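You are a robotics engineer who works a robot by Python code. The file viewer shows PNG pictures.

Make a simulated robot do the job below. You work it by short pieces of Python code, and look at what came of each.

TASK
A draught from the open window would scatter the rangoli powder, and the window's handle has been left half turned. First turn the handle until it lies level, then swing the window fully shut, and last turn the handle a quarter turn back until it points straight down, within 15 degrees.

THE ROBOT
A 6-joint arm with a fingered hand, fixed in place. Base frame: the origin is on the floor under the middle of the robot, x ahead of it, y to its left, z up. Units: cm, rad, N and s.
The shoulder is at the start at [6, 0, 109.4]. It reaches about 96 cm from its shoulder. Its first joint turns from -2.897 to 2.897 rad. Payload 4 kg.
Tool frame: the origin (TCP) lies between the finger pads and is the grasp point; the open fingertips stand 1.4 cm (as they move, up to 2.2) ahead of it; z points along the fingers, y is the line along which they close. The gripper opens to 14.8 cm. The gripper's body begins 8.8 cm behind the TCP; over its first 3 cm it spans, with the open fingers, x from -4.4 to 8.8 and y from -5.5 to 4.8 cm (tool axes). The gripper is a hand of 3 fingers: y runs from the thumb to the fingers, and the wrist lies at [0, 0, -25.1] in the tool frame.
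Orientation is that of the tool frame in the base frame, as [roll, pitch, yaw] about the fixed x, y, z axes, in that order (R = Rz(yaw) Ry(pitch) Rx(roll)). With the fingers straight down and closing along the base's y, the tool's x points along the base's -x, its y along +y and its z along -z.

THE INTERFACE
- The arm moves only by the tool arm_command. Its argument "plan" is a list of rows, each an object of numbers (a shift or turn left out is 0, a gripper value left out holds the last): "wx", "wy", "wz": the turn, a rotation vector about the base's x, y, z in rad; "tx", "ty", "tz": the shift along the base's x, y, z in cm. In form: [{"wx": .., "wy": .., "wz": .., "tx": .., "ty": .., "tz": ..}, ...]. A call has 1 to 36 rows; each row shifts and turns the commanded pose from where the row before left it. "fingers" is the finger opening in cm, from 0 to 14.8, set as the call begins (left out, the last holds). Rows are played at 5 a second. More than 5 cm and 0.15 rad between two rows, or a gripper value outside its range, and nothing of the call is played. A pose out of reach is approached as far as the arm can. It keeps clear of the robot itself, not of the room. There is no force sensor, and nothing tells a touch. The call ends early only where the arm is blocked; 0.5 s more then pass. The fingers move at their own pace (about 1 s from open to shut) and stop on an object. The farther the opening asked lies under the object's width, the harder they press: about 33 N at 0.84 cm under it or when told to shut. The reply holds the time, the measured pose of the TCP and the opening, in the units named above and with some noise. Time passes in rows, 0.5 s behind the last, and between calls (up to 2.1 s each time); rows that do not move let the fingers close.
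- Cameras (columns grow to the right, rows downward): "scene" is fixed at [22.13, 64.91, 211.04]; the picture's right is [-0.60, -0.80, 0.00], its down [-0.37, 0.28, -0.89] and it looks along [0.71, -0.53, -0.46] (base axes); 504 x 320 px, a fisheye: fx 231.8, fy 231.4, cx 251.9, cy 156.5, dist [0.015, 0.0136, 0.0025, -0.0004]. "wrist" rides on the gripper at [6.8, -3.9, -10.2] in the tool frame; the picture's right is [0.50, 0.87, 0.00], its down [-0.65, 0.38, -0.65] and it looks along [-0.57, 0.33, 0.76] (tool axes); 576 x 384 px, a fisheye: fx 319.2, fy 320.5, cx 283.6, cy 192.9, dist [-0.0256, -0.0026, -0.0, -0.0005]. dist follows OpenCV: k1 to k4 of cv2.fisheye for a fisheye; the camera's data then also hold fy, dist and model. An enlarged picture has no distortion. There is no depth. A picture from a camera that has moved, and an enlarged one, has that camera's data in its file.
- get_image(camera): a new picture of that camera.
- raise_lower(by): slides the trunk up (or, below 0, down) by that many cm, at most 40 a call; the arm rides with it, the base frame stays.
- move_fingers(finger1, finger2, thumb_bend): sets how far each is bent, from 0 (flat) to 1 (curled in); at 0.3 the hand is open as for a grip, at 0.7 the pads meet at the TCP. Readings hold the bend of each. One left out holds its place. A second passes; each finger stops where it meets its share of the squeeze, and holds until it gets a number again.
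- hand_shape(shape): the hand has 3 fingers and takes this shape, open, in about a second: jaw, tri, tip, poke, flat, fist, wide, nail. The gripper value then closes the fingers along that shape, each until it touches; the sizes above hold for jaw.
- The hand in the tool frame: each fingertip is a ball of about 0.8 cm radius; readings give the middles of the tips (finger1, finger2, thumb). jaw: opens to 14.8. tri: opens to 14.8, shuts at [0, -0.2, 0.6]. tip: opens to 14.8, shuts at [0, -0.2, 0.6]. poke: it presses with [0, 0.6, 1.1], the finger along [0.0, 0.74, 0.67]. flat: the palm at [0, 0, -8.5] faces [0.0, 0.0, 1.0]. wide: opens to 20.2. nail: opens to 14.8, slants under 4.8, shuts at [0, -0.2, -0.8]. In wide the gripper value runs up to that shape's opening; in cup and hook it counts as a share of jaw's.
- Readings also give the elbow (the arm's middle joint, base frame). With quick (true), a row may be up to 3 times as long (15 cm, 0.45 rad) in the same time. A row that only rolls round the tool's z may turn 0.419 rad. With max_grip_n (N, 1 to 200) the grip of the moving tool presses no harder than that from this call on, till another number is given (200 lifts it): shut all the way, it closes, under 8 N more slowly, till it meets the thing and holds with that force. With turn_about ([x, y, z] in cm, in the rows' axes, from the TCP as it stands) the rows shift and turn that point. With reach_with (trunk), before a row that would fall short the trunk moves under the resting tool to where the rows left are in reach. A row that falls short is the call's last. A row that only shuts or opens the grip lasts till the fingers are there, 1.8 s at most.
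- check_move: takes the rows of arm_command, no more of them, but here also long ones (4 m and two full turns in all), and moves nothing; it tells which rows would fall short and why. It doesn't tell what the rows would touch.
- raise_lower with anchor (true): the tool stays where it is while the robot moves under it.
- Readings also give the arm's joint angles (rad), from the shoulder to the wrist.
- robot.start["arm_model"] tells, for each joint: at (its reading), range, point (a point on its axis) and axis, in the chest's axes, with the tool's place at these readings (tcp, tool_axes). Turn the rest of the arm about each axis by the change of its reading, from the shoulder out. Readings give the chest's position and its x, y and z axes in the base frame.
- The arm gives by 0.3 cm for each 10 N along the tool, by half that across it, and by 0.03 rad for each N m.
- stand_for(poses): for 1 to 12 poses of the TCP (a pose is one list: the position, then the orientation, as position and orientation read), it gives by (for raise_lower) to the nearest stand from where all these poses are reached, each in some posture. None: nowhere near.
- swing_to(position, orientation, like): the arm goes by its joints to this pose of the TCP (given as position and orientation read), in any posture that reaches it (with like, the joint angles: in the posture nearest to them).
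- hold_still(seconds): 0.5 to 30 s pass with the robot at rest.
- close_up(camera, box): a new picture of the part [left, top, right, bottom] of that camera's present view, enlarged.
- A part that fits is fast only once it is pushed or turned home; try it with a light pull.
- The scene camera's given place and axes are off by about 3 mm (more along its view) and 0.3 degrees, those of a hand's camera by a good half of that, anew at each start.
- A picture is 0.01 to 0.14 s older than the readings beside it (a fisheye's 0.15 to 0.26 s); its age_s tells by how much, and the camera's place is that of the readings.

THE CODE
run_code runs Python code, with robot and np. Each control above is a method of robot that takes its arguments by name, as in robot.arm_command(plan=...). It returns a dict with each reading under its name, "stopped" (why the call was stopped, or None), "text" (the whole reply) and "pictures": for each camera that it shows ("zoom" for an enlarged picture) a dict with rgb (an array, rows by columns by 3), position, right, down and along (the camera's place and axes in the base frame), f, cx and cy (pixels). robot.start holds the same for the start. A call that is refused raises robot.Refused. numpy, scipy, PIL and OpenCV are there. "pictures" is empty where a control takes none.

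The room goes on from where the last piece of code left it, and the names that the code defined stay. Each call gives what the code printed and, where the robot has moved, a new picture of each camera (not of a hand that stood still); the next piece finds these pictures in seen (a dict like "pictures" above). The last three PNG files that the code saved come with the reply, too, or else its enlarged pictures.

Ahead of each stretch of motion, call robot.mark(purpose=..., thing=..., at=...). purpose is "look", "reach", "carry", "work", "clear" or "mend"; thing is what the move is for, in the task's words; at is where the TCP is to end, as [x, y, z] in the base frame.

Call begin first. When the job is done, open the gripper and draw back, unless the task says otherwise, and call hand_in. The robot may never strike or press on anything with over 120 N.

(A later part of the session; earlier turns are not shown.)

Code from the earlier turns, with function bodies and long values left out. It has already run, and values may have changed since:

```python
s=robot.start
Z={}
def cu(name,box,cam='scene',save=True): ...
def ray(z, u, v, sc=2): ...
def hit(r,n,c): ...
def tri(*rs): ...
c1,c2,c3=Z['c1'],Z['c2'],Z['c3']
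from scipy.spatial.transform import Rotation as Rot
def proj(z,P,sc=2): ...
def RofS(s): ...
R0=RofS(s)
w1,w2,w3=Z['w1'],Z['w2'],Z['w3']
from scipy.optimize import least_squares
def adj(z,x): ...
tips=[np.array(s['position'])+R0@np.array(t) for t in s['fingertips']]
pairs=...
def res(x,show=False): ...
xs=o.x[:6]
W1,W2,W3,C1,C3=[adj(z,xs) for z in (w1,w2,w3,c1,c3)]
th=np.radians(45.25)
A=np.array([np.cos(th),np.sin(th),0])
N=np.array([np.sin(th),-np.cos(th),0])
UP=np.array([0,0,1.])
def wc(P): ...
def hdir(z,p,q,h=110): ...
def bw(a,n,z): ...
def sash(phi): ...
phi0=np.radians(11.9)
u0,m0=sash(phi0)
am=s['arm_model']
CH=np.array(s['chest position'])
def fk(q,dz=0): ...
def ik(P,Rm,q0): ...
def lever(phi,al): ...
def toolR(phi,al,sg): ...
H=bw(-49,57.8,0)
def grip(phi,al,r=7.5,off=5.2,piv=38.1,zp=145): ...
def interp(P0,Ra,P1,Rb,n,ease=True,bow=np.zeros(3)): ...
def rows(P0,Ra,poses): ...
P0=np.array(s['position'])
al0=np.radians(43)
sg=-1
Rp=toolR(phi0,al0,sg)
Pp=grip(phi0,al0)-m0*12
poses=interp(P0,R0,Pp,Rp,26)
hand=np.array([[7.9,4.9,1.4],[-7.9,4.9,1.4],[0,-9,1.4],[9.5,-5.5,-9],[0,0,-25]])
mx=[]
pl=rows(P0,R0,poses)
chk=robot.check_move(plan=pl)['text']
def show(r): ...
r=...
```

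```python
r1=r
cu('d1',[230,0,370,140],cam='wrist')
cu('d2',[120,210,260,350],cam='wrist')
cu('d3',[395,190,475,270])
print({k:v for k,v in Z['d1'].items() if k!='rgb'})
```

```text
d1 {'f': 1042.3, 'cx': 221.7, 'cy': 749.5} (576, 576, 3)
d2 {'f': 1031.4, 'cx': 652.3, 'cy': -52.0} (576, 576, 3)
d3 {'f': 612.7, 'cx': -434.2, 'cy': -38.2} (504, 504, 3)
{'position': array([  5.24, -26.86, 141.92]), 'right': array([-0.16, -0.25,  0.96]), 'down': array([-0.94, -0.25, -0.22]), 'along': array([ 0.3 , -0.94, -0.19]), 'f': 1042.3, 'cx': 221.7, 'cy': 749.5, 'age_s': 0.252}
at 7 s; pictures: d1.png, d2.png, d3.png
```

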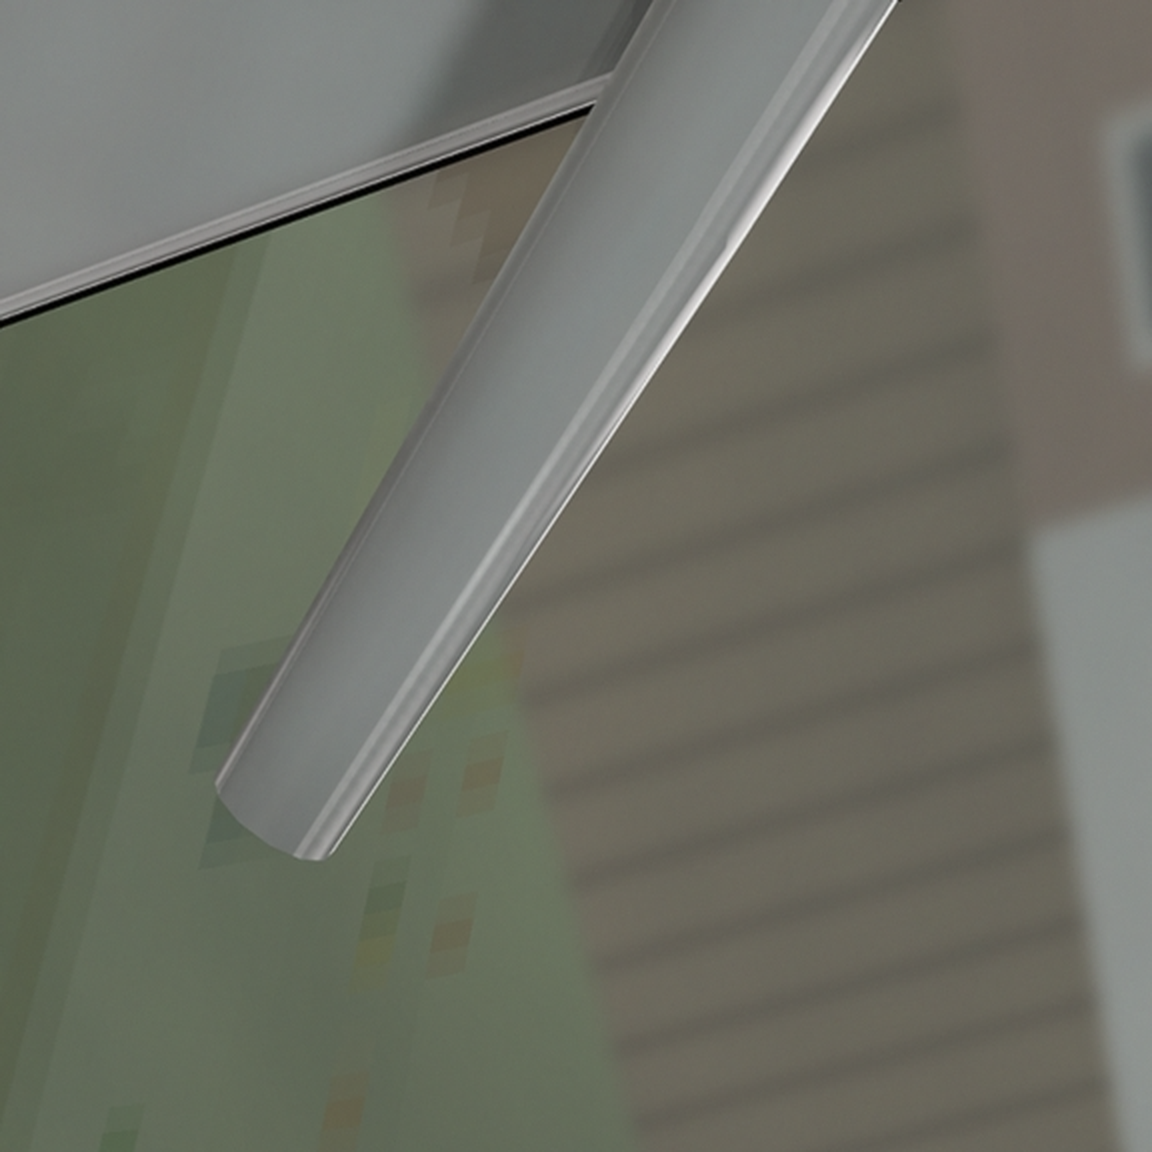

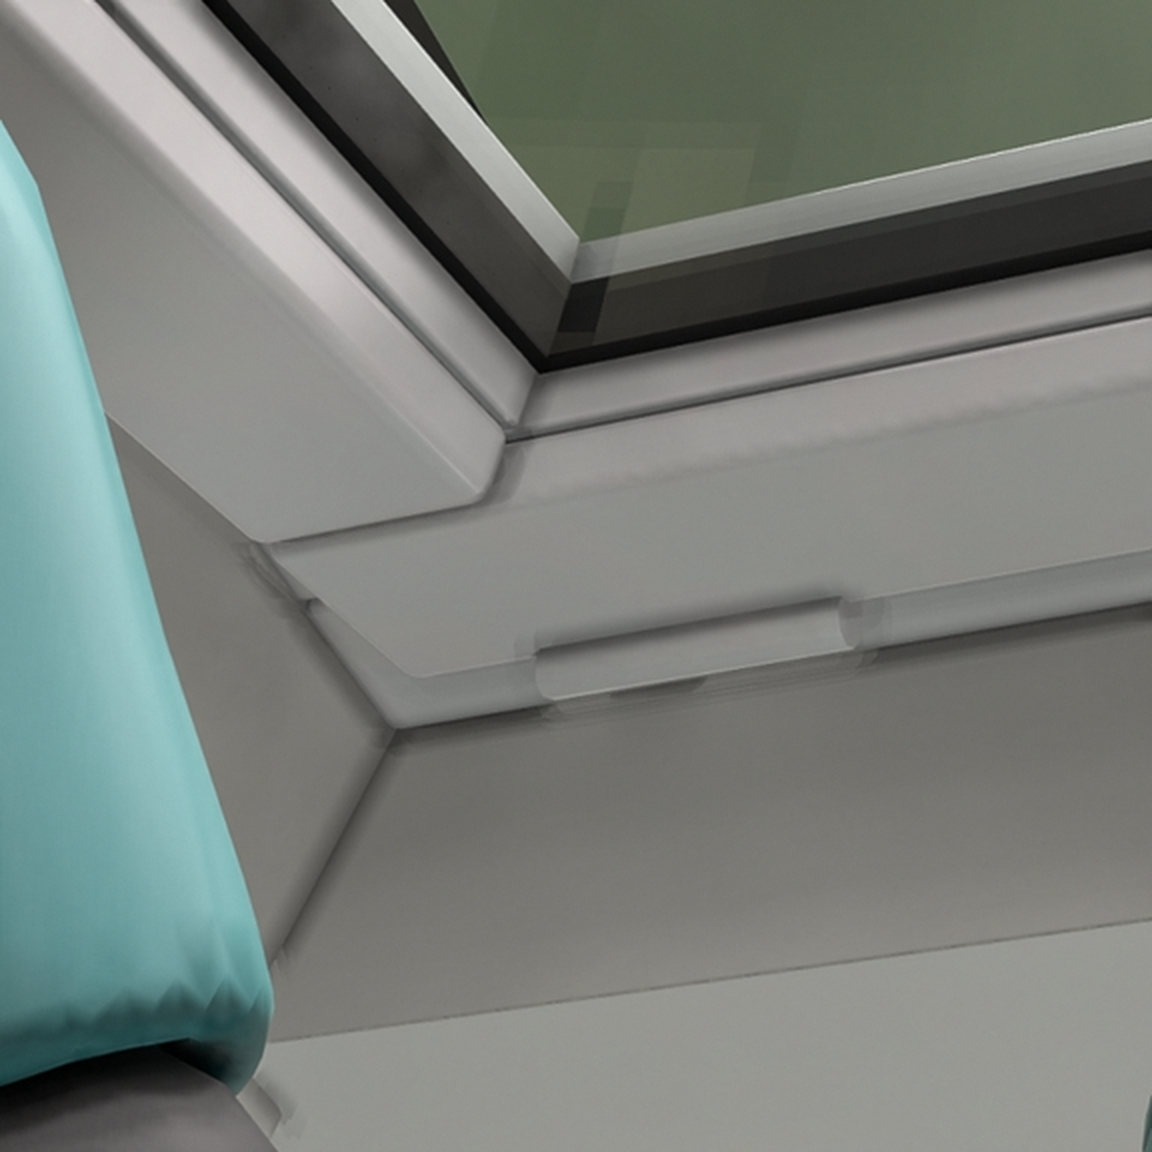

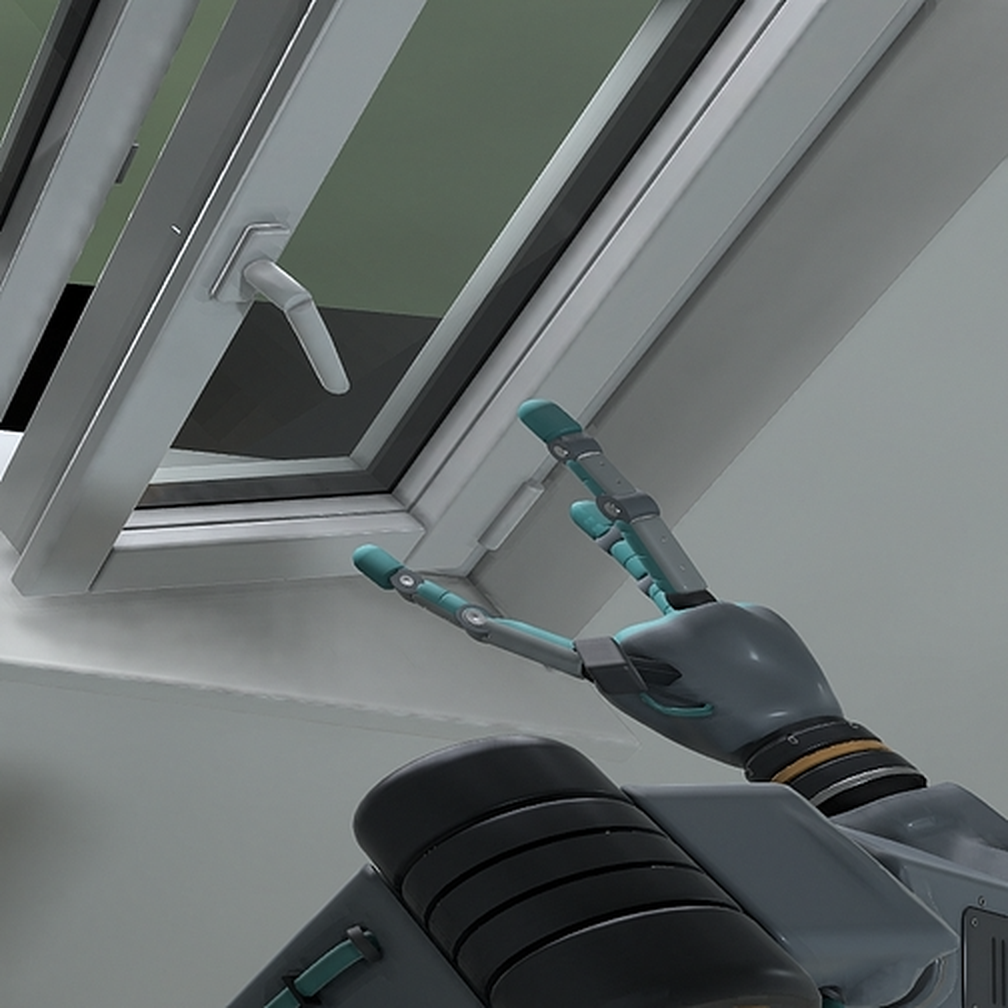

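```python
d1,d2,d3,h1=Z['d1'],Z['d2'],Z['d3'],Z['h1']
R1=RofS(r1); tips1=[np.array(r1['position'])+R1@np.array(t) for t in r1['fingertips']]
print([proj(adj(d3,xs),t) for t in tips1])
def adjw(z,x,Rt,e=np.zeros(6)):
    return adj(z,np.r_[Rt@x[:3],Rt@x[3:6]]+e)
pairs1=[('hb top',(w2,922,840),(d2,850,622)),('hb bot',(w2,818,970),(d2,547,675)),('glass corner',(w2,600,858),(d2,540,373)),('outer glass corner',(w2,506,777),(d2,580,238)),('rail joint',(w2,676,938),(d2,480,502)),('rail joint2',(w2,637,898),(d2,506,440)),('frame corner',(d3,468,578),(d2,396,729)),('tip',(h1,612,672),(d1,274,818))]
def res(x,show=False):
    xs,xw,e0,e1=x[:6],x[6:12],x[12:18],x[18:24]
    r=list(xs[:3]/np.radians(.3))+list(xs[3:]/.3)+list(xw[:3]/np.radians(.17))+list(xw[3:]/.17)
    for e in(e0,e1): r+=list(e[:3]/.002)+list(e[3:]/.08)
    r+=list((proj(adj(c1,xs),tips[0])-[720,589])/4)+list((proj(adj(c1,xs),tips[1])-[441,350])/4)
    for t,uv in zip(tips1,[(535,415),(586,515),(367,559)]): r+=list((proj(adj(d3,xs),t)-uv)/3)
    for i,(a,b) in enumerate(pairs):
        P,e=tri(ray(adj(a[0],xs),*a[1:]),ray(adjw(b[0],xw,R0,e0),*b[1:]))
        r.append(e[0]/0.1)
        if i==4: r.append(P[2]/0.7)
        if show: print(wc(P),round(e[0],2))
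    for nm,a,b in pairs1:
        P,e=tri(ray(adj(a[0],xs),*a[1:]),ray(adjw(b[0],xw,R1,e1),*b[1:]))
        r.append(e[0]/0.1)
        if show: print(nm,wc(P),P,round(e[0],2))
    for z,p,q in [(c3,(149,724),(84,0)),(w1,(548,918),(1007,404))]:
        da=ray(adj(z,xs),*p)[1];db=ray(adj(z,xs),*q)[1];n=np.cross(da,db);n/=np.linalg.norm(n); r.append(n[2]/0.005)
    return np.array(r)
o=least_squares(res,np.zeros(24)+1e-4); xs=o.x[:6]; xw=o.x[6:12]; e1=o.x[18:24]
print(np.degrees(xs[:3]),xs[3:],np.degrees(xw[:3]),xw[3:]); print(res(o.x,True))
```

```text
[array([551.91, 417.5 ]), array([602.32, 517.22]), array([383.14, 558.72])]
[ 0.34  0.25 -0.37] [-0.31  0.44  0.37] [ 0.1  -0.02 -0.04] [ 0.01  0.04 -0.06]
[ 41.79  50.4  103.25] 0.01
[ 44.52  50.25 102.93] 0.04
[ 36.58  58.97 103.3 ] 0.06
[ 36.49  58.94 107.98] 0.14
[88.1  49.02  0.44] 0.02
[89.46 50.38 10.22] 0.03
hb top [-48.38  55.35 119.07] [  5.25 -73.32 119.07] 0.03
hb bot [-48.61  55.53 111.  ] [  5.21 -73.62 111.  ] 0.07
glass corner [-41.8   58.25 113.06] [ 11.94 -70.69 113.06] 0.0
outer glass corner [-40.75  61.97 113.13] [ 15.32 -72.56 113.13] 0.02
rail joint [-42.71  55.19 112.4 ] [  9.13 -69.19 112.4 ] 0.01
rail joint2 [-42.56  56.99 112.36] [ 10.51 -70.35 112.36] 0.04
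frame corner [-51.41  57.37 104.19] [  4.54 -76.9  104.19] 0.06
tip [-18.96  45.78 137.55] [ 19.16 -45.69 137.55] 0.01
[ 1.12  0.85 -1.23 -1.03  1.45  1.23  0.57 -0.11 -0.22  0.05  0.24 -0.35
 -0.67  0.04 -0.28  0.   -0.28  0.07 -0.43  0.14 -0.29 -0.22 -0.17  0.28
 -1.66 -0.89 -0.49  1.11  0.91  0.11  0.67 -0.42  1.66 -1.09  0.05  0.37
  0.61  1.37  0.22  0.63  0.28  0.27  0.71  0.03  0.16  0.11  0.37  0.58
  0.09 -0.52  0.63]
at 7 s; pictures: none, as the robot has not moved
```

```python
def lineN(z,p,q):
    pa,da=ray(z,*p);db=ray(z,*q)[1];n=np.cross(da,db);return pa,n/np.linalg.norm(n)
def res2(x,show=False):
    r=list(res(x[:24],show)); xs,xw,e0,e1=x[:6],x[6:12],x[12:18],x[18:24]
    t=x[24]; Aa=np.array([np.cos(t),np.sin(t),0]); Nn=np.array([np.sin(t),-np.cos(t),0])
    a,b=pairs[2]; PL,_=tri(ray(adj(a[0],xs),*a[1:]),ray(adjw(b[0],xw,R0,e0),*b[1:]))
    _,a,b=pairs1[6]; PR,_=tri(ray(adj(a[0],xs),*a[1:]),ray(adjw(b[0],xw,R1,e1),*b[1:]))
    r+=[(PL[2]-PR[2])/.2,(PL-PR)@Nn/.2]
    for z,p,q in [(w1,(10,227),(1000,245)),(c1,(221,466),(1000,564)),(c3,(163,786),(1000,931))]:
        r.append(lineN(adj(z,xs),p,q)[1]@Aa/0.002)
    r.append(lineN(adjw(c2,xw,R0,e0),(1025,352),(925,0))[1]@Aa/0.005)
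    for p,q in [((0,326),(594,104))]:
        r.append(lineN(adjw(d1,xw,R1,e1),p,q)[1][2]/0.004)
    for p,q in [((540,373),(1150,248)),((275,1042),(1150,920))]:
        r.append(lineN(adjw(d2,xw,R1,e1),p,q)[1][2]/0.004)
    return np.array(r)
o=least_squares(res2,np.r_[o.x[:24],th]); xs=o.x[:6]; xw=o.x[6:12]; e1=o.x[18:24]; th=o.x[24]
A=np.array([np.cos(th),np.sin(th),0]); N=np.array([np.sin(th),-np.cos(th),0])
print(np.degrees(th),np.degrees(xs[:3]),xs[3:],np.degrees(xw[:3]),xw[3:]); print(res2(o.x,True))
W1,W2,W3,C1,C3,D3,H1=[adj(z,xs) for z in (w1,w2,w3,c1,c3,d3,h1)]
D1,D2=[adjw(z,xw,R1,e1) for z in (d1,d2)]
print(hdir(W2,(172,886),(600,858)),hdir(W2,(240,966),(672,936)),hdir(W2,(82,805),(506,777)),hdir(W2,(215,926),(632,898)),hdir(D2,(203,0),(540,373)),hdir(D2,(96,0),(506,438)))
# lever's line
def midplane(z,l1,l2):
    p,n1=lineN(z,*l1);_,n2=lineN(z,*l2); n=n1+n2; return p,n/np.linalg.norm(n),np.arccos(n1@n2)
pa,na,wa=midplane(H1,((455,445),(575,675)),((540,412),(651,665)))
pb,nb,wb=midplane(D1,((650,0),(217,782)),((898,0),(332,855)))
dl=np.cross(na,nb);dl/=np.linalg.norm(dl); dl*=-np.sign(dl[2])
tip,_=tri(ray(H1,612,672),ray(D1,274,818))
print('dir',wc(dl),'tip',wc(tip))
```

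```text
44.928933649570176 [ 0.35  0.21 -0.32] [-0.43  0.42  0.39] [ 0.03 -0.02  0.1 ] [-0.01  0.12 -0.09]
[ 42.11  50.14 103.3 ] 0.0
[ 44.84  49.97 102.98] 0.03
[ 36.95  58.76 103.31] 0.04
[ 36.86  58.73 107.98] 0.16
[88.47 48.51  0.54] 0.02
[89.85 49.87 10.29] 0.02
hb top [-48.61  56.08 118.62] [  5.19 -74.04 118.62] 0.02
hb bot [-49.2   56.59 110.13] [  5.14 -74.82 110.13] 0.07
glass corner [-41.9   58.94 112.6 ] [ 11.96 -71.32 112.6 ] 0.0
outer glass corner [-40.75  62.6  112.76] [ 15.36 -73.1  112.76] 0.01
rail joint [-42.93  55.95 111.84] [  9.13 -69.93 111.84] 0.02
rail joint2 [-42.72  57.72 111.85] [ 10.52 -71.04 111.85] 0.04
frame corner [-52.07  58.52 103.15] [  4.46 -78.21 103.15] 0.02
tip [-18.8   45.98 137.52] [ 19.16 -45.83 137.52] 0.06
[ 1.16  0.7  -1.07 -1.43  1.39  1.3   0.15 -0.12  0.59 -0.08  0.72 -0.54
 -0.66  0.2  -0.43 -0.03 -0.18  0.02 -0.12 -0.14 -0.6  -0.43 -0.23  0.31
 -1.66 -0.87 -0.44  1.15  0.99  0.16  0.87 -0.32  1.78 -1.01  0.03  0.32
  0.4   1.55  0.25  0.77  0.2   0.22  0.7   0.    0.08  0.17  0.4   0.22
  0.65 -0.62  0.49  0.8   1.18  0.12 -0.81 -0.18 -0.56  1.77  0.03  0.19]
11.901746654534135 12.018774180357735 12.055870969680889 11.944293146999346 11.963302758136564 11.458407143526317
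dir [-0.63  0.17 -0.76] tip [-18.8   45.98 137.52]
at 7 s; pictures: none, as the robot has not moved
```

```python
phi0=np.radians(11.95); u0,m0=sash(phi0)
F=bw(-42.93,55.95,0); H=bw(-48.9,56.4,0)
face=(F-H)@m0; print('face offset',face)
def sc(P): return np.array([(P-H)@u0,(P-H)@m0-face,P[2]])
print('tip',sc(tip),'dir',dl@u0,dl@m0,dl[2],np.degrees(np.arctan2(-dl@u0,-dl[2])))
def onl(z,uv):
    P,e=tri(ray(z,*uv),(tip,dl)); return sc(P),(tip-P)@dl,e[0]
print('knee',onl(H1,(497,428)))
print('wrist top',onl(D1,(774,0)))
for z,p,w in [(H1,(497,428),wa),(D1,(774,0),wb)]: pass
for nm,z,uv,off in [('TL',W3,(315,434),0),('TL joint',W3,(398,433),0),('TR joint',W3,(808,426),0),('TR',W3,(893,424),0),('ros TL',H1,(338,180),0),('ros BL',H1,(220,400),0),('ros TLf',H1,(362,207),-1),('ros TRf',H1,(468,197),-1),('ros BLf',H1,(245,410),-1),('ros BRf',H1,(355,405),-1),('neck base',H1,(370,322),-1),('neck base',H1,(370,322),-1.3),('sash BL',D3,(25,595),0),('BL joint',D3,(90,592),0),('stile inner',H1,(590,0),0),('stile inner',H1,(100,860),0),('stile inner',D1,(0,298),0),('stile inner',D1,(610,72),0)]:
    P=hit(ray(z,*uv),m0,F@m0+off); print(nm,sc(P))
# lever widths
for z,p,q in [(D1,(217,782),(332,855)),(D1,(680,-50),(850,70)),(H1,(455,445),(540,412))]:
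    mid=tri(ray(z,*(np.array(p)+q)/2),(tip,dl))[0]; D=np.linalg.norm(mid-z['position'])
    print(D*np.linalg.norm(ray(z,*p)[1]-ray(z,*q)[1]))
```

```text
face offset 0.795888461738786
tip [ 31.61  -4.76 137.52] dir -0.647333013099407 0.03294718820108702 -0.7614948804432536 40.36726064055213
knee (array([ 39.26,  -5.14, 146.51]), np.float64(11.812914471476944), np.float64(0.010939619077877612))
wrist top (array([ 37.19,  -5.05, 144.16]), np.float64(8.681299910494705), np.float64(0.04596831227662878))
TL [ 41.85  -0.   196.16]
TL joint [ 36.01  -0.   196.13]
TR joint [  6.35   0.   196.07]
TR [  0.04   0.   196.09]
ros TL [ 39.73   0.   149.42]
ros BL [ 39.64  -0.   142.3 ]
ros TLf [ 40.09  -1.   149.5 ]
ros TRf [ 37.49  -1.   149.64]
ros BLf [ 40.19  -1.   143.  ]
ros BRf [ 37.31  -1.   142.96]
neck base [ 38.18  -1.   145.73]
neck base [ 38.6   -1.3  146.05]
sash BL [ 41.57  -0.   106.34]
BL joint [ 35.34  -0.   106.1 ]
stile inner [ 35.84  -0.   154.64]
stile inner [ 35.68   0.   125.23]
stile inner [ 36.44  -0.   135.74]
stile inner [ 36.46  -0.   142.89]
1.4460267504724196
1.731704253343743
1.7639352377814344
at 7 s; pictures: none, as the robot has not moved
```

```python
for i in range(4):
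    g=robot.get_image(camera='wrist'); print([k for k in g.keys()], g.get('position'), g['pictures']['wrist']['position'])
print(g['text'])
print(fk(r1['joint angles'])[0], r1['chest position'], r1['trunk travel left (down, up)'])
print(np.degrees(Rot.from_matrix(R1@Rp.T).as_rotvec()))
```

```text
['stopped', 'text', 'taken', 'pictures'] None [  5.24 -26.86 141.92]
['stopped', 'text', 'taken', 'pictures'] None [  5.24 -26.86 141.92]
['stopped', 'text', 'taken', 'pictures'] None [  5.24 -26.86 141.92]
['stopped', 'text', 'taken', 'pictures'] None [  5.24 -26.86 141.92]
taken
[  9.73 -38.77 139.66] [-0.16, -0.07, 109.38] [-52.5, 6.5]
[ 0.   -0.18 -0.01]
at 7 s; pictures: none, as the robot has not moved
```

```python
PIV=39.2; ZP=146.5; al0=np.radians(40.4); RG=7.3
def pivot(phi,off=0):
    u,m=sash(phi); return H+u*PIV+UP*ZP+m*(face-off)
def gpose(phi,al,push=0):
    Rm=toolR(phi,al,-1); u,m=sash(phi)
    return pivot(phi,4.95-0.35-push)+lever(phi,al)*RG+Rm[:,1]*0.35, Rm
Pc=np.array(r1['position']); Rc=Rp.copy()
Pg,Rg=gpose(phi0,al0); print(Pg, Rc.T@(Pg-Pc))
poses=interp(Pc,Rc,Pg,Rg,8)
robot.mark(purpose='reach',thing="the window's handle",at=[float(v) for v in Pg])
r=robot.arm_command(plan=rows(Pc,Rc,poses),fingers=10); show(r); Pc,Rc=Pg,Rg
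print(r['fingertips'])
cu('e1',[395,190,475,270]); cu('e2',[160,0,420,260],cam='wrist')
```

```text
[ 20.71 -43.74 141.17] [ 2.13 -0.26 11.87]
{'time': 9.3, 'position': [20.78, -43.59, 141.15], 'orientation': [1.577, -0.863, 0.992], 'width': 9.89, 'bend': [0.43, 0.43, 0.44], 'joint angles': [1.777, -0.094, 0.0, 2.028, 1.285, 1.452, -1.511], 'stopped': None}
[[4.95, 2.87, 0.59], [-5.08, 2.89, 0.59], [-0.01, -5.85, 0.6]]
e1 {'f': 612.7, 'cx': -434.2, 'cy': -38.2} (504, 504, 3)
e2 {'f': 565.2, 'cx': 271.2, 'cy': 437.8} (576, 576, 3)
at 9 s; pictures: scene, wrist, e1.png, e2.png
```

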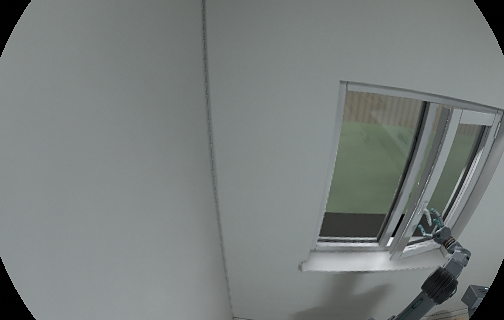

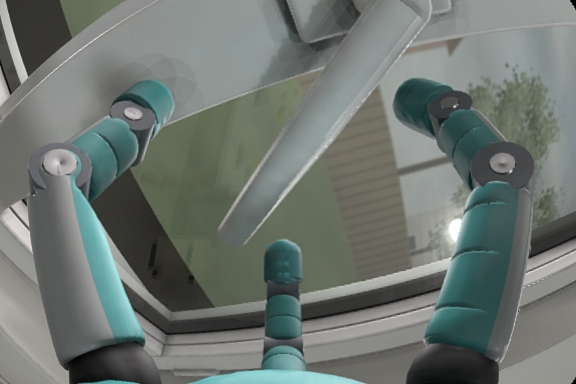

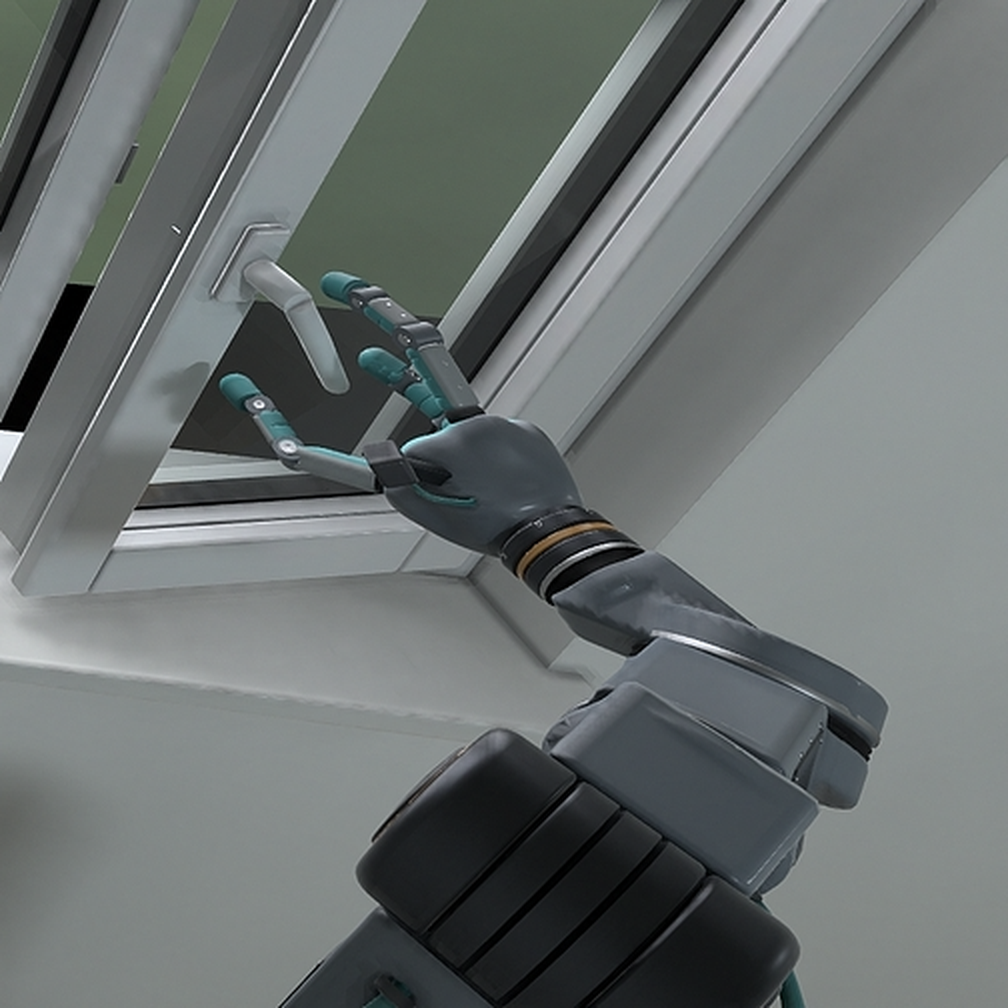

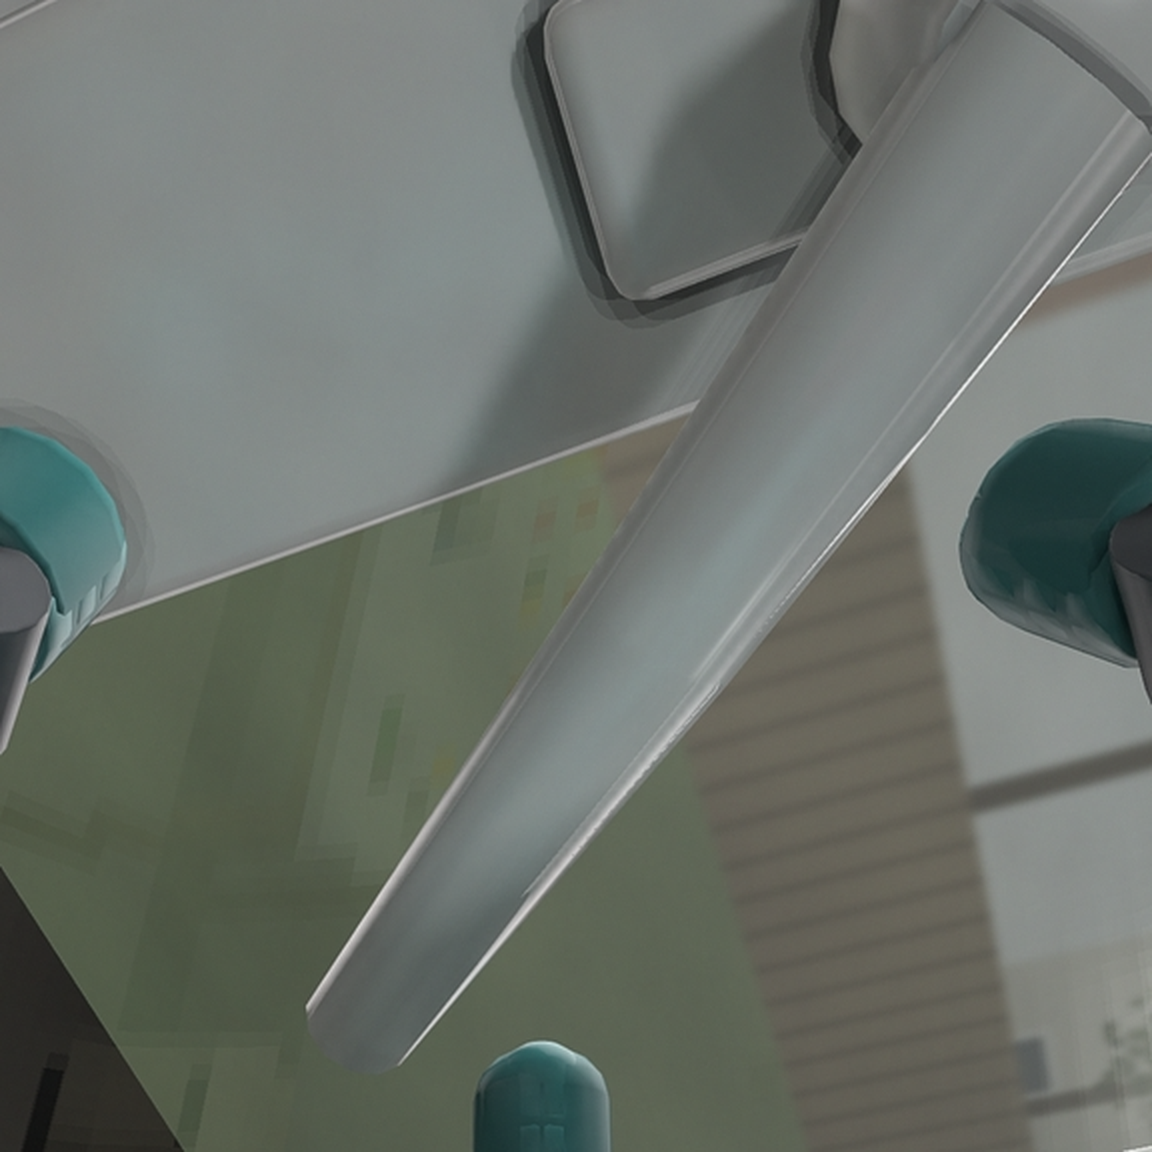

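```python
r2=r; R2=RofS(r2); P2=np.array(r2['position'])
E2=adjw(Z['e2'],xw,R2); E1=adj(Z['e1'],xs)
def tool(P): return R2.T@(P-P2)
print('cam in tool',tool(Z['e2']['position']))
t2,e=tri(ray(E2,354,1035),ray(D1,274,818),ray(H1,612,672)); print('tip',sc(t2),tool(t2),e)
t2,e=tri(ray(E2,354,1035),ray(H1,612,672)); print('tip',sc(t2),tool(t2),e)
k2,e=tri(ray(E2,1072,62),ray(H1,497,422)); print('knee',sc(k2),tool(k2),e)
p,e=tri(ray(E2,622,298),ray(H1,357,407)); print('ros BR',sc(p),e)
p,e=tri(ray(E2,548,10),ray(H1,243,410)); print('ros BL',sc(p),e)
pc,nc,wcc=midplane(E2,((925,70),(306,1008)),((1150,158),(402,1062)))
d2_=np.cross(na,nc); d2_/=np.linalg.norm(d2_); d2_*=-np.sign(d2_[2]); print(np.degrees(np.arctan2(-d2_@u0,-d2_[2])),d2_@m0)
for off in (-0.5,0):
    print('stile inner',sc(hit(ray(E2,100,622),m0,F@m0+off)),sc(hit(ray(E2,698,405),m0,F@m0+off)),'outer',sc(hit(ray(E2,30,15),m0,F@m0+off)))
print([proj(E1,P2+R2@np.array(t)) for t in r2['fingertips']])
cu('e3',[270,0,470,100],cam='wrist');
```

```text
cam in tool [  6.72  -4.   -10.38]
tip [ 31.6   -4.84 137.49] [-4.57 -0.28 -0.21] [np.float64(0.127420300012268), np.float64(0.08834962721404484), np.float64(0.10167540390011845)]
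tip [ 31.11  -4.44 137.1 ] [-5.2  -0.16  0.19] [np.float64(0.04101870553186931), np.float64(0.04101870553187488)]
knee [ 39.62  -5.34 146.93] [ 7.81 -0.24 -0.71] [np.float64(0.03483425711942394), np.float64(0.03483425711940037)]
ros BR [ 38.2   -1.62 143.51] [np.float64(0.10119660053404633), np.float64(0.10119660053404701)]
ros BL [ 40.89  -1.47 143.51] [np.float64(0.007311155997310578), np.float64(0.007311155997257743)]
38.52930147163244 -0.039916454104357804
stile inner [ 36.42  -0.5  135.12] [ 36.49  -0.5  143.95] outer [ 42.59  -0.5  138.43]
stile inner [ 36.24   0.   134.82] [ 36.32  -0.   143.95] outer [ 42.63  -0.   138.25]
[array([337.78, 289.59]), array([373.18, 360.49]), array([238.3 , 385.64])]
e3 {'f': 676.4, 'cx': 33.0, 'cy': 668.7} (576, 576, 3)
at 9 s; pictures: e3.png
```

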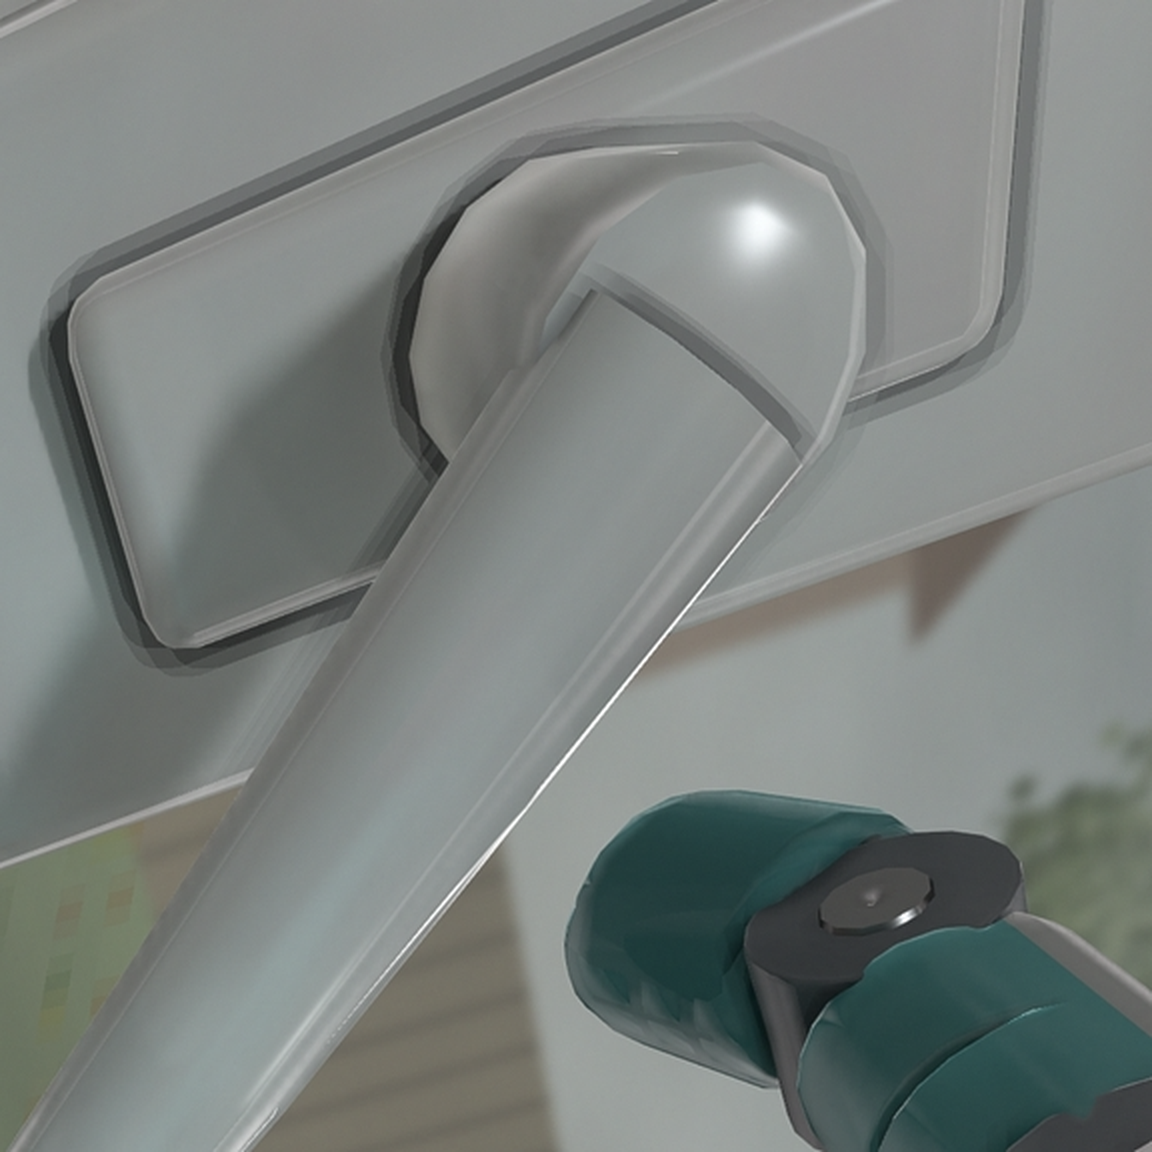

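```python
E3=adjw(Z['e3'],xw,R2)
c=[hit(ray(E3,*uv),m0,F@m0-1.5) for uv in [(72,305),(165,645),(985,345)]]
print([sc(p) for p in c]); pv=(c[0]+c[2])/2; print('pivot',sc(pv),tool(pv))
robot.mark(purpose='reach',thing="the window's handle",at=[float(v) for v in Pg])
r=robot.arm_command(plan=[dict(tx=0,ty=0,tz=0)],fingers=0); show(r); print(r['fingertips']); r3=r
cu('f1',[395,190,475,270]); cu('f2',[160,0,420,260],cam='wrist');
```

```text
[array([ 40.87,  -1.5 , 143.49]), array([ 38.23,  -1.5 , 143.47]), array([ 38.14,  -1.5 , 150.39])]
pivot [ 39.51  -1.5  146.94] [ 7.74 -0.13  3.12]
{'time': 14.5, 'position': [20.36, -43.95, 141.35], 'orientation': [1.573, -0.864, 0.994], 'width': 1.22, 'bend': [0.72, 0.72, 0.63], 'joint angles': [1.782, -0.087, 0.0, 2.014, 1.281, 1.459, -1.506], 'stopped': None}
[[0.4, -0.33, 0.47], [-0.63, -0.24, 0.5], [0.02, -1.17, -0.09]]
f1 {'f': 612.7, 'cx': -434.2, 'cy': -38.2} (504, 504, 3)
f2 {'f': 565.2, 'cx': 271.2, 'cy': 437.8} (576, 576, 3)
at 15 s; pictures: scene, wrist, f1.png, f2.png
```

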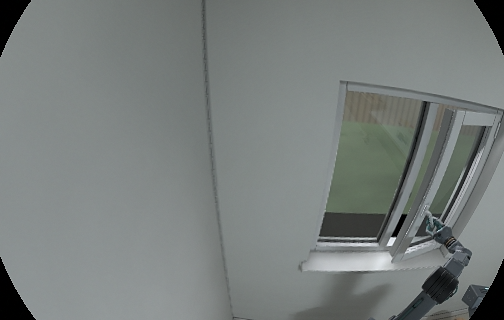

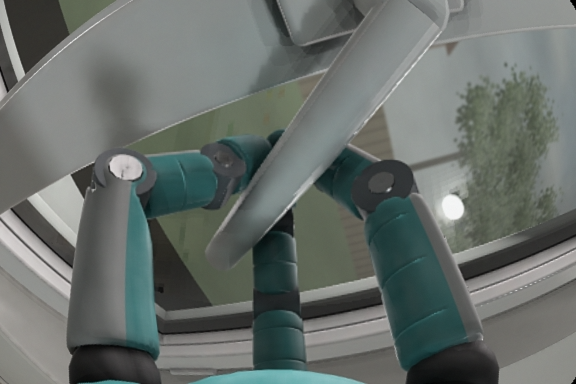

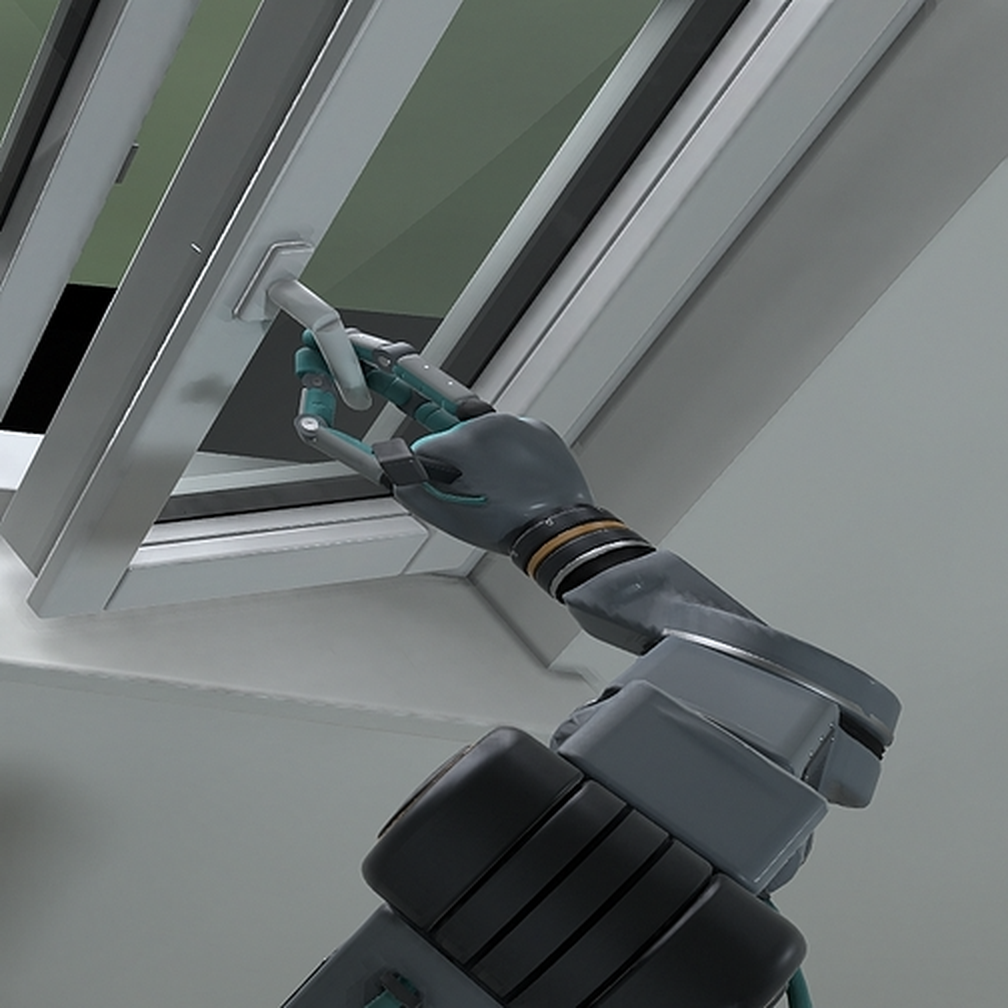

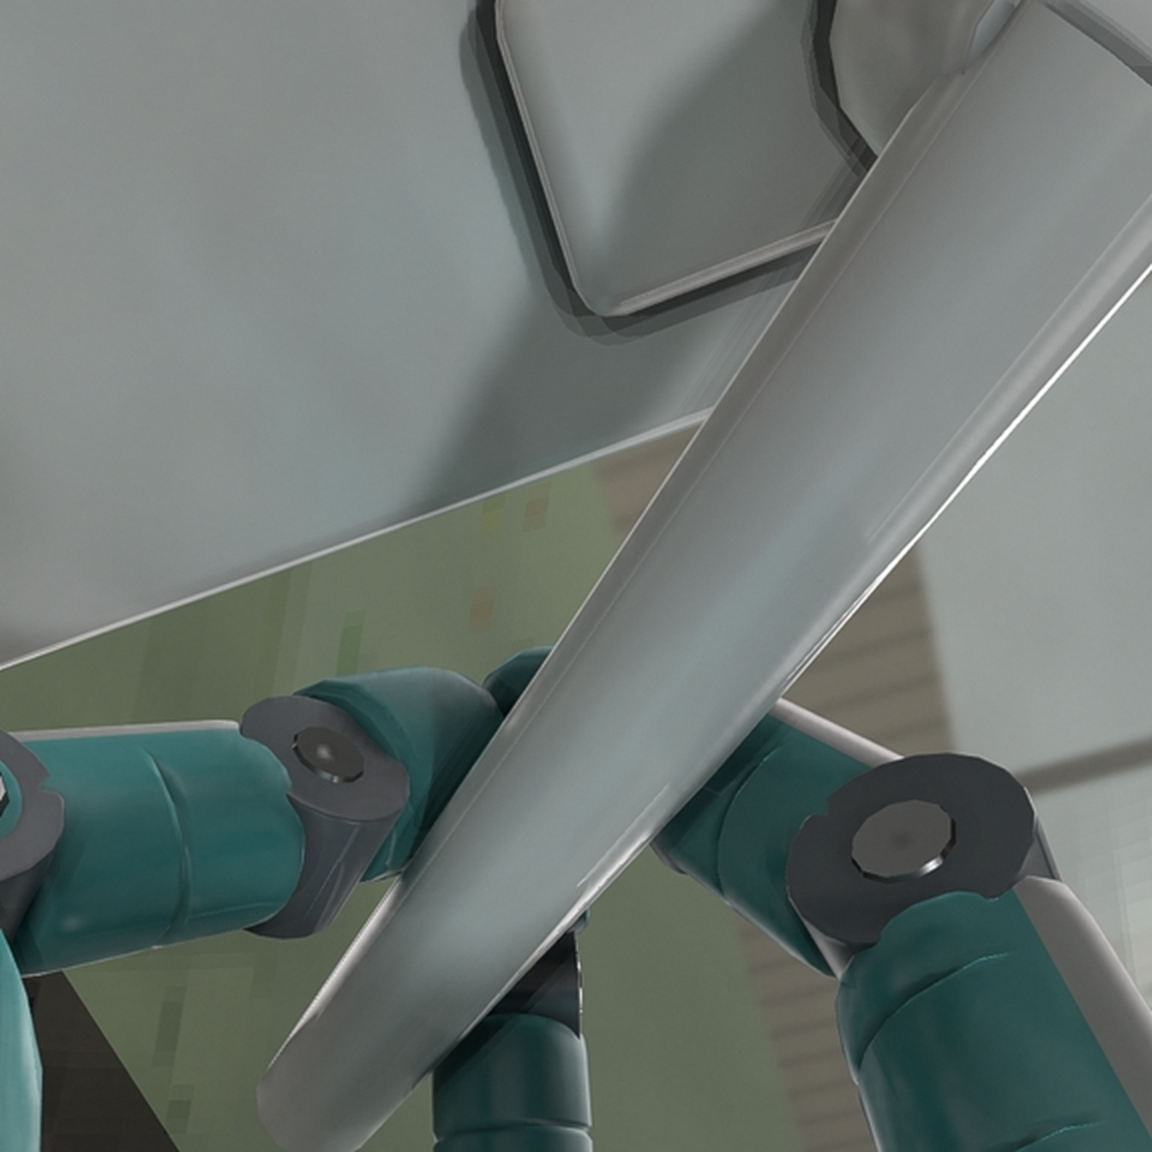

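```python
import cv2
wp=s['pictures']['wrist']
Kw=np.array([[wp['f'],0,wp['cx']],[0,wp['fy'],wp['cy']],[0,0,1]]); Dw=np.array(wp['dist'],float)
cr=R0.T@wp['right'];cd=R0.T@wp['down'];ca=R0.T@wp['along']; cp=np.array([6.8,-3.9,-10.2])
def wray(u,v):
    x,y=cv2.fisheye.undistortPoints(np.array([[[u,v]]],float),Kw,Dw)[0,0]; d=ca+x*cr+y*cd; return cp,d/np.linalg.norm(d)
for nm,uvs in [('open',[(86,94),(65,161)]),('10',[(132,113),(58,161)]),('now',[(224,159),(125,167)])]:
    print(nm,[hit(wray(*uv),[1,0,0],0.95) for uv in uvs])
n1=np.array([0.5,-0.866,0])
for nm,uvs in [('open',[(481,95),(501,163)]),('10',[(449,103),(502,163)]),('now',[(381,183)])]:
    ps=[hit(wray(*uv),n1,0.95) for uv in uvs]
    print('f1',nm,[(round(p@[.866,.5,0],2),round(p[2],2)) for p in ps])
F1=adj(Z['f1'],xs); R3=RofS(r3); F2=adjw(Z['f2'],xw,R3)
print(hdir(F1,(158,523),(395,494)),hdir(F1,(135,568),(420,535)),hdir(F1,(40,618),(400,574)), 'before',hdir(E1,(135,508),(390,493)),hdir(E1,(25,597),(400,571)))
for nm,Zs,uv in [('before',E1,(90,592)),('now',F1,(106,610))]:
    p=hit(ray(Zs,*uv),UP,106.5)-H; print(nm,np.degrees(np.arctan2(-p@N,p@A)),np.hypot(p[0],p[1]))
for nm,Zs,uv in [('before',E1,(300,303)),('now',F1,(325,322))]:
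    p=hit(ray(Zs,*uv),UP,146.9)-H; print(nm,np.degrees(np.arctan2(-p@N,p@A)),np.hypot(p[0],p[1]))
cu('f3',[270,0,470,100],cam='wrist'); cu('f4',[417,204,440,234]);
```

```text
open [array([ 0.95, -7.82, -1.82]), array([ 0.95, -6.76, -4.81])]
10 [array([ 0.95, -6.04, -1.78]), array([ 0.95, -6.92, -4.92])]
now [array([ 0.95, -2.69, -2.05]), array([ 0.95, -5.25, -4.13])]
f1 open [(np.float64(7.8), np.float64(-1.9)), (np.float64(6.71), np.float64(-4.88))]
f1 10 [(np.float64(6.68), np.float64(-1.6)), (np.float64(6.73), np.float64(-4.89))]
f1 now [(np.float64(3.58), np.float64(-3.78))]
14.964576300405916 14.427336329781454 14.580829194354246 before 11.524453295126884 11.89828924336573
before 11.053820722912823 35.68620802322073
now 13.781621012731657 35.55742729005434
before 18.27182514706319 39.679636315311704
now 20.854416570362808 39.802590341575495
f3 {'f': 676.4, 'cx': 33.0, 'cy': 668.7} (576, 576, 3)
f4 {'f': 1880.1, 'cx': -1571.7, 'cy': -399.8} (504, 504, 3)
at 15 s; pictures: f3.png, f4.png
```

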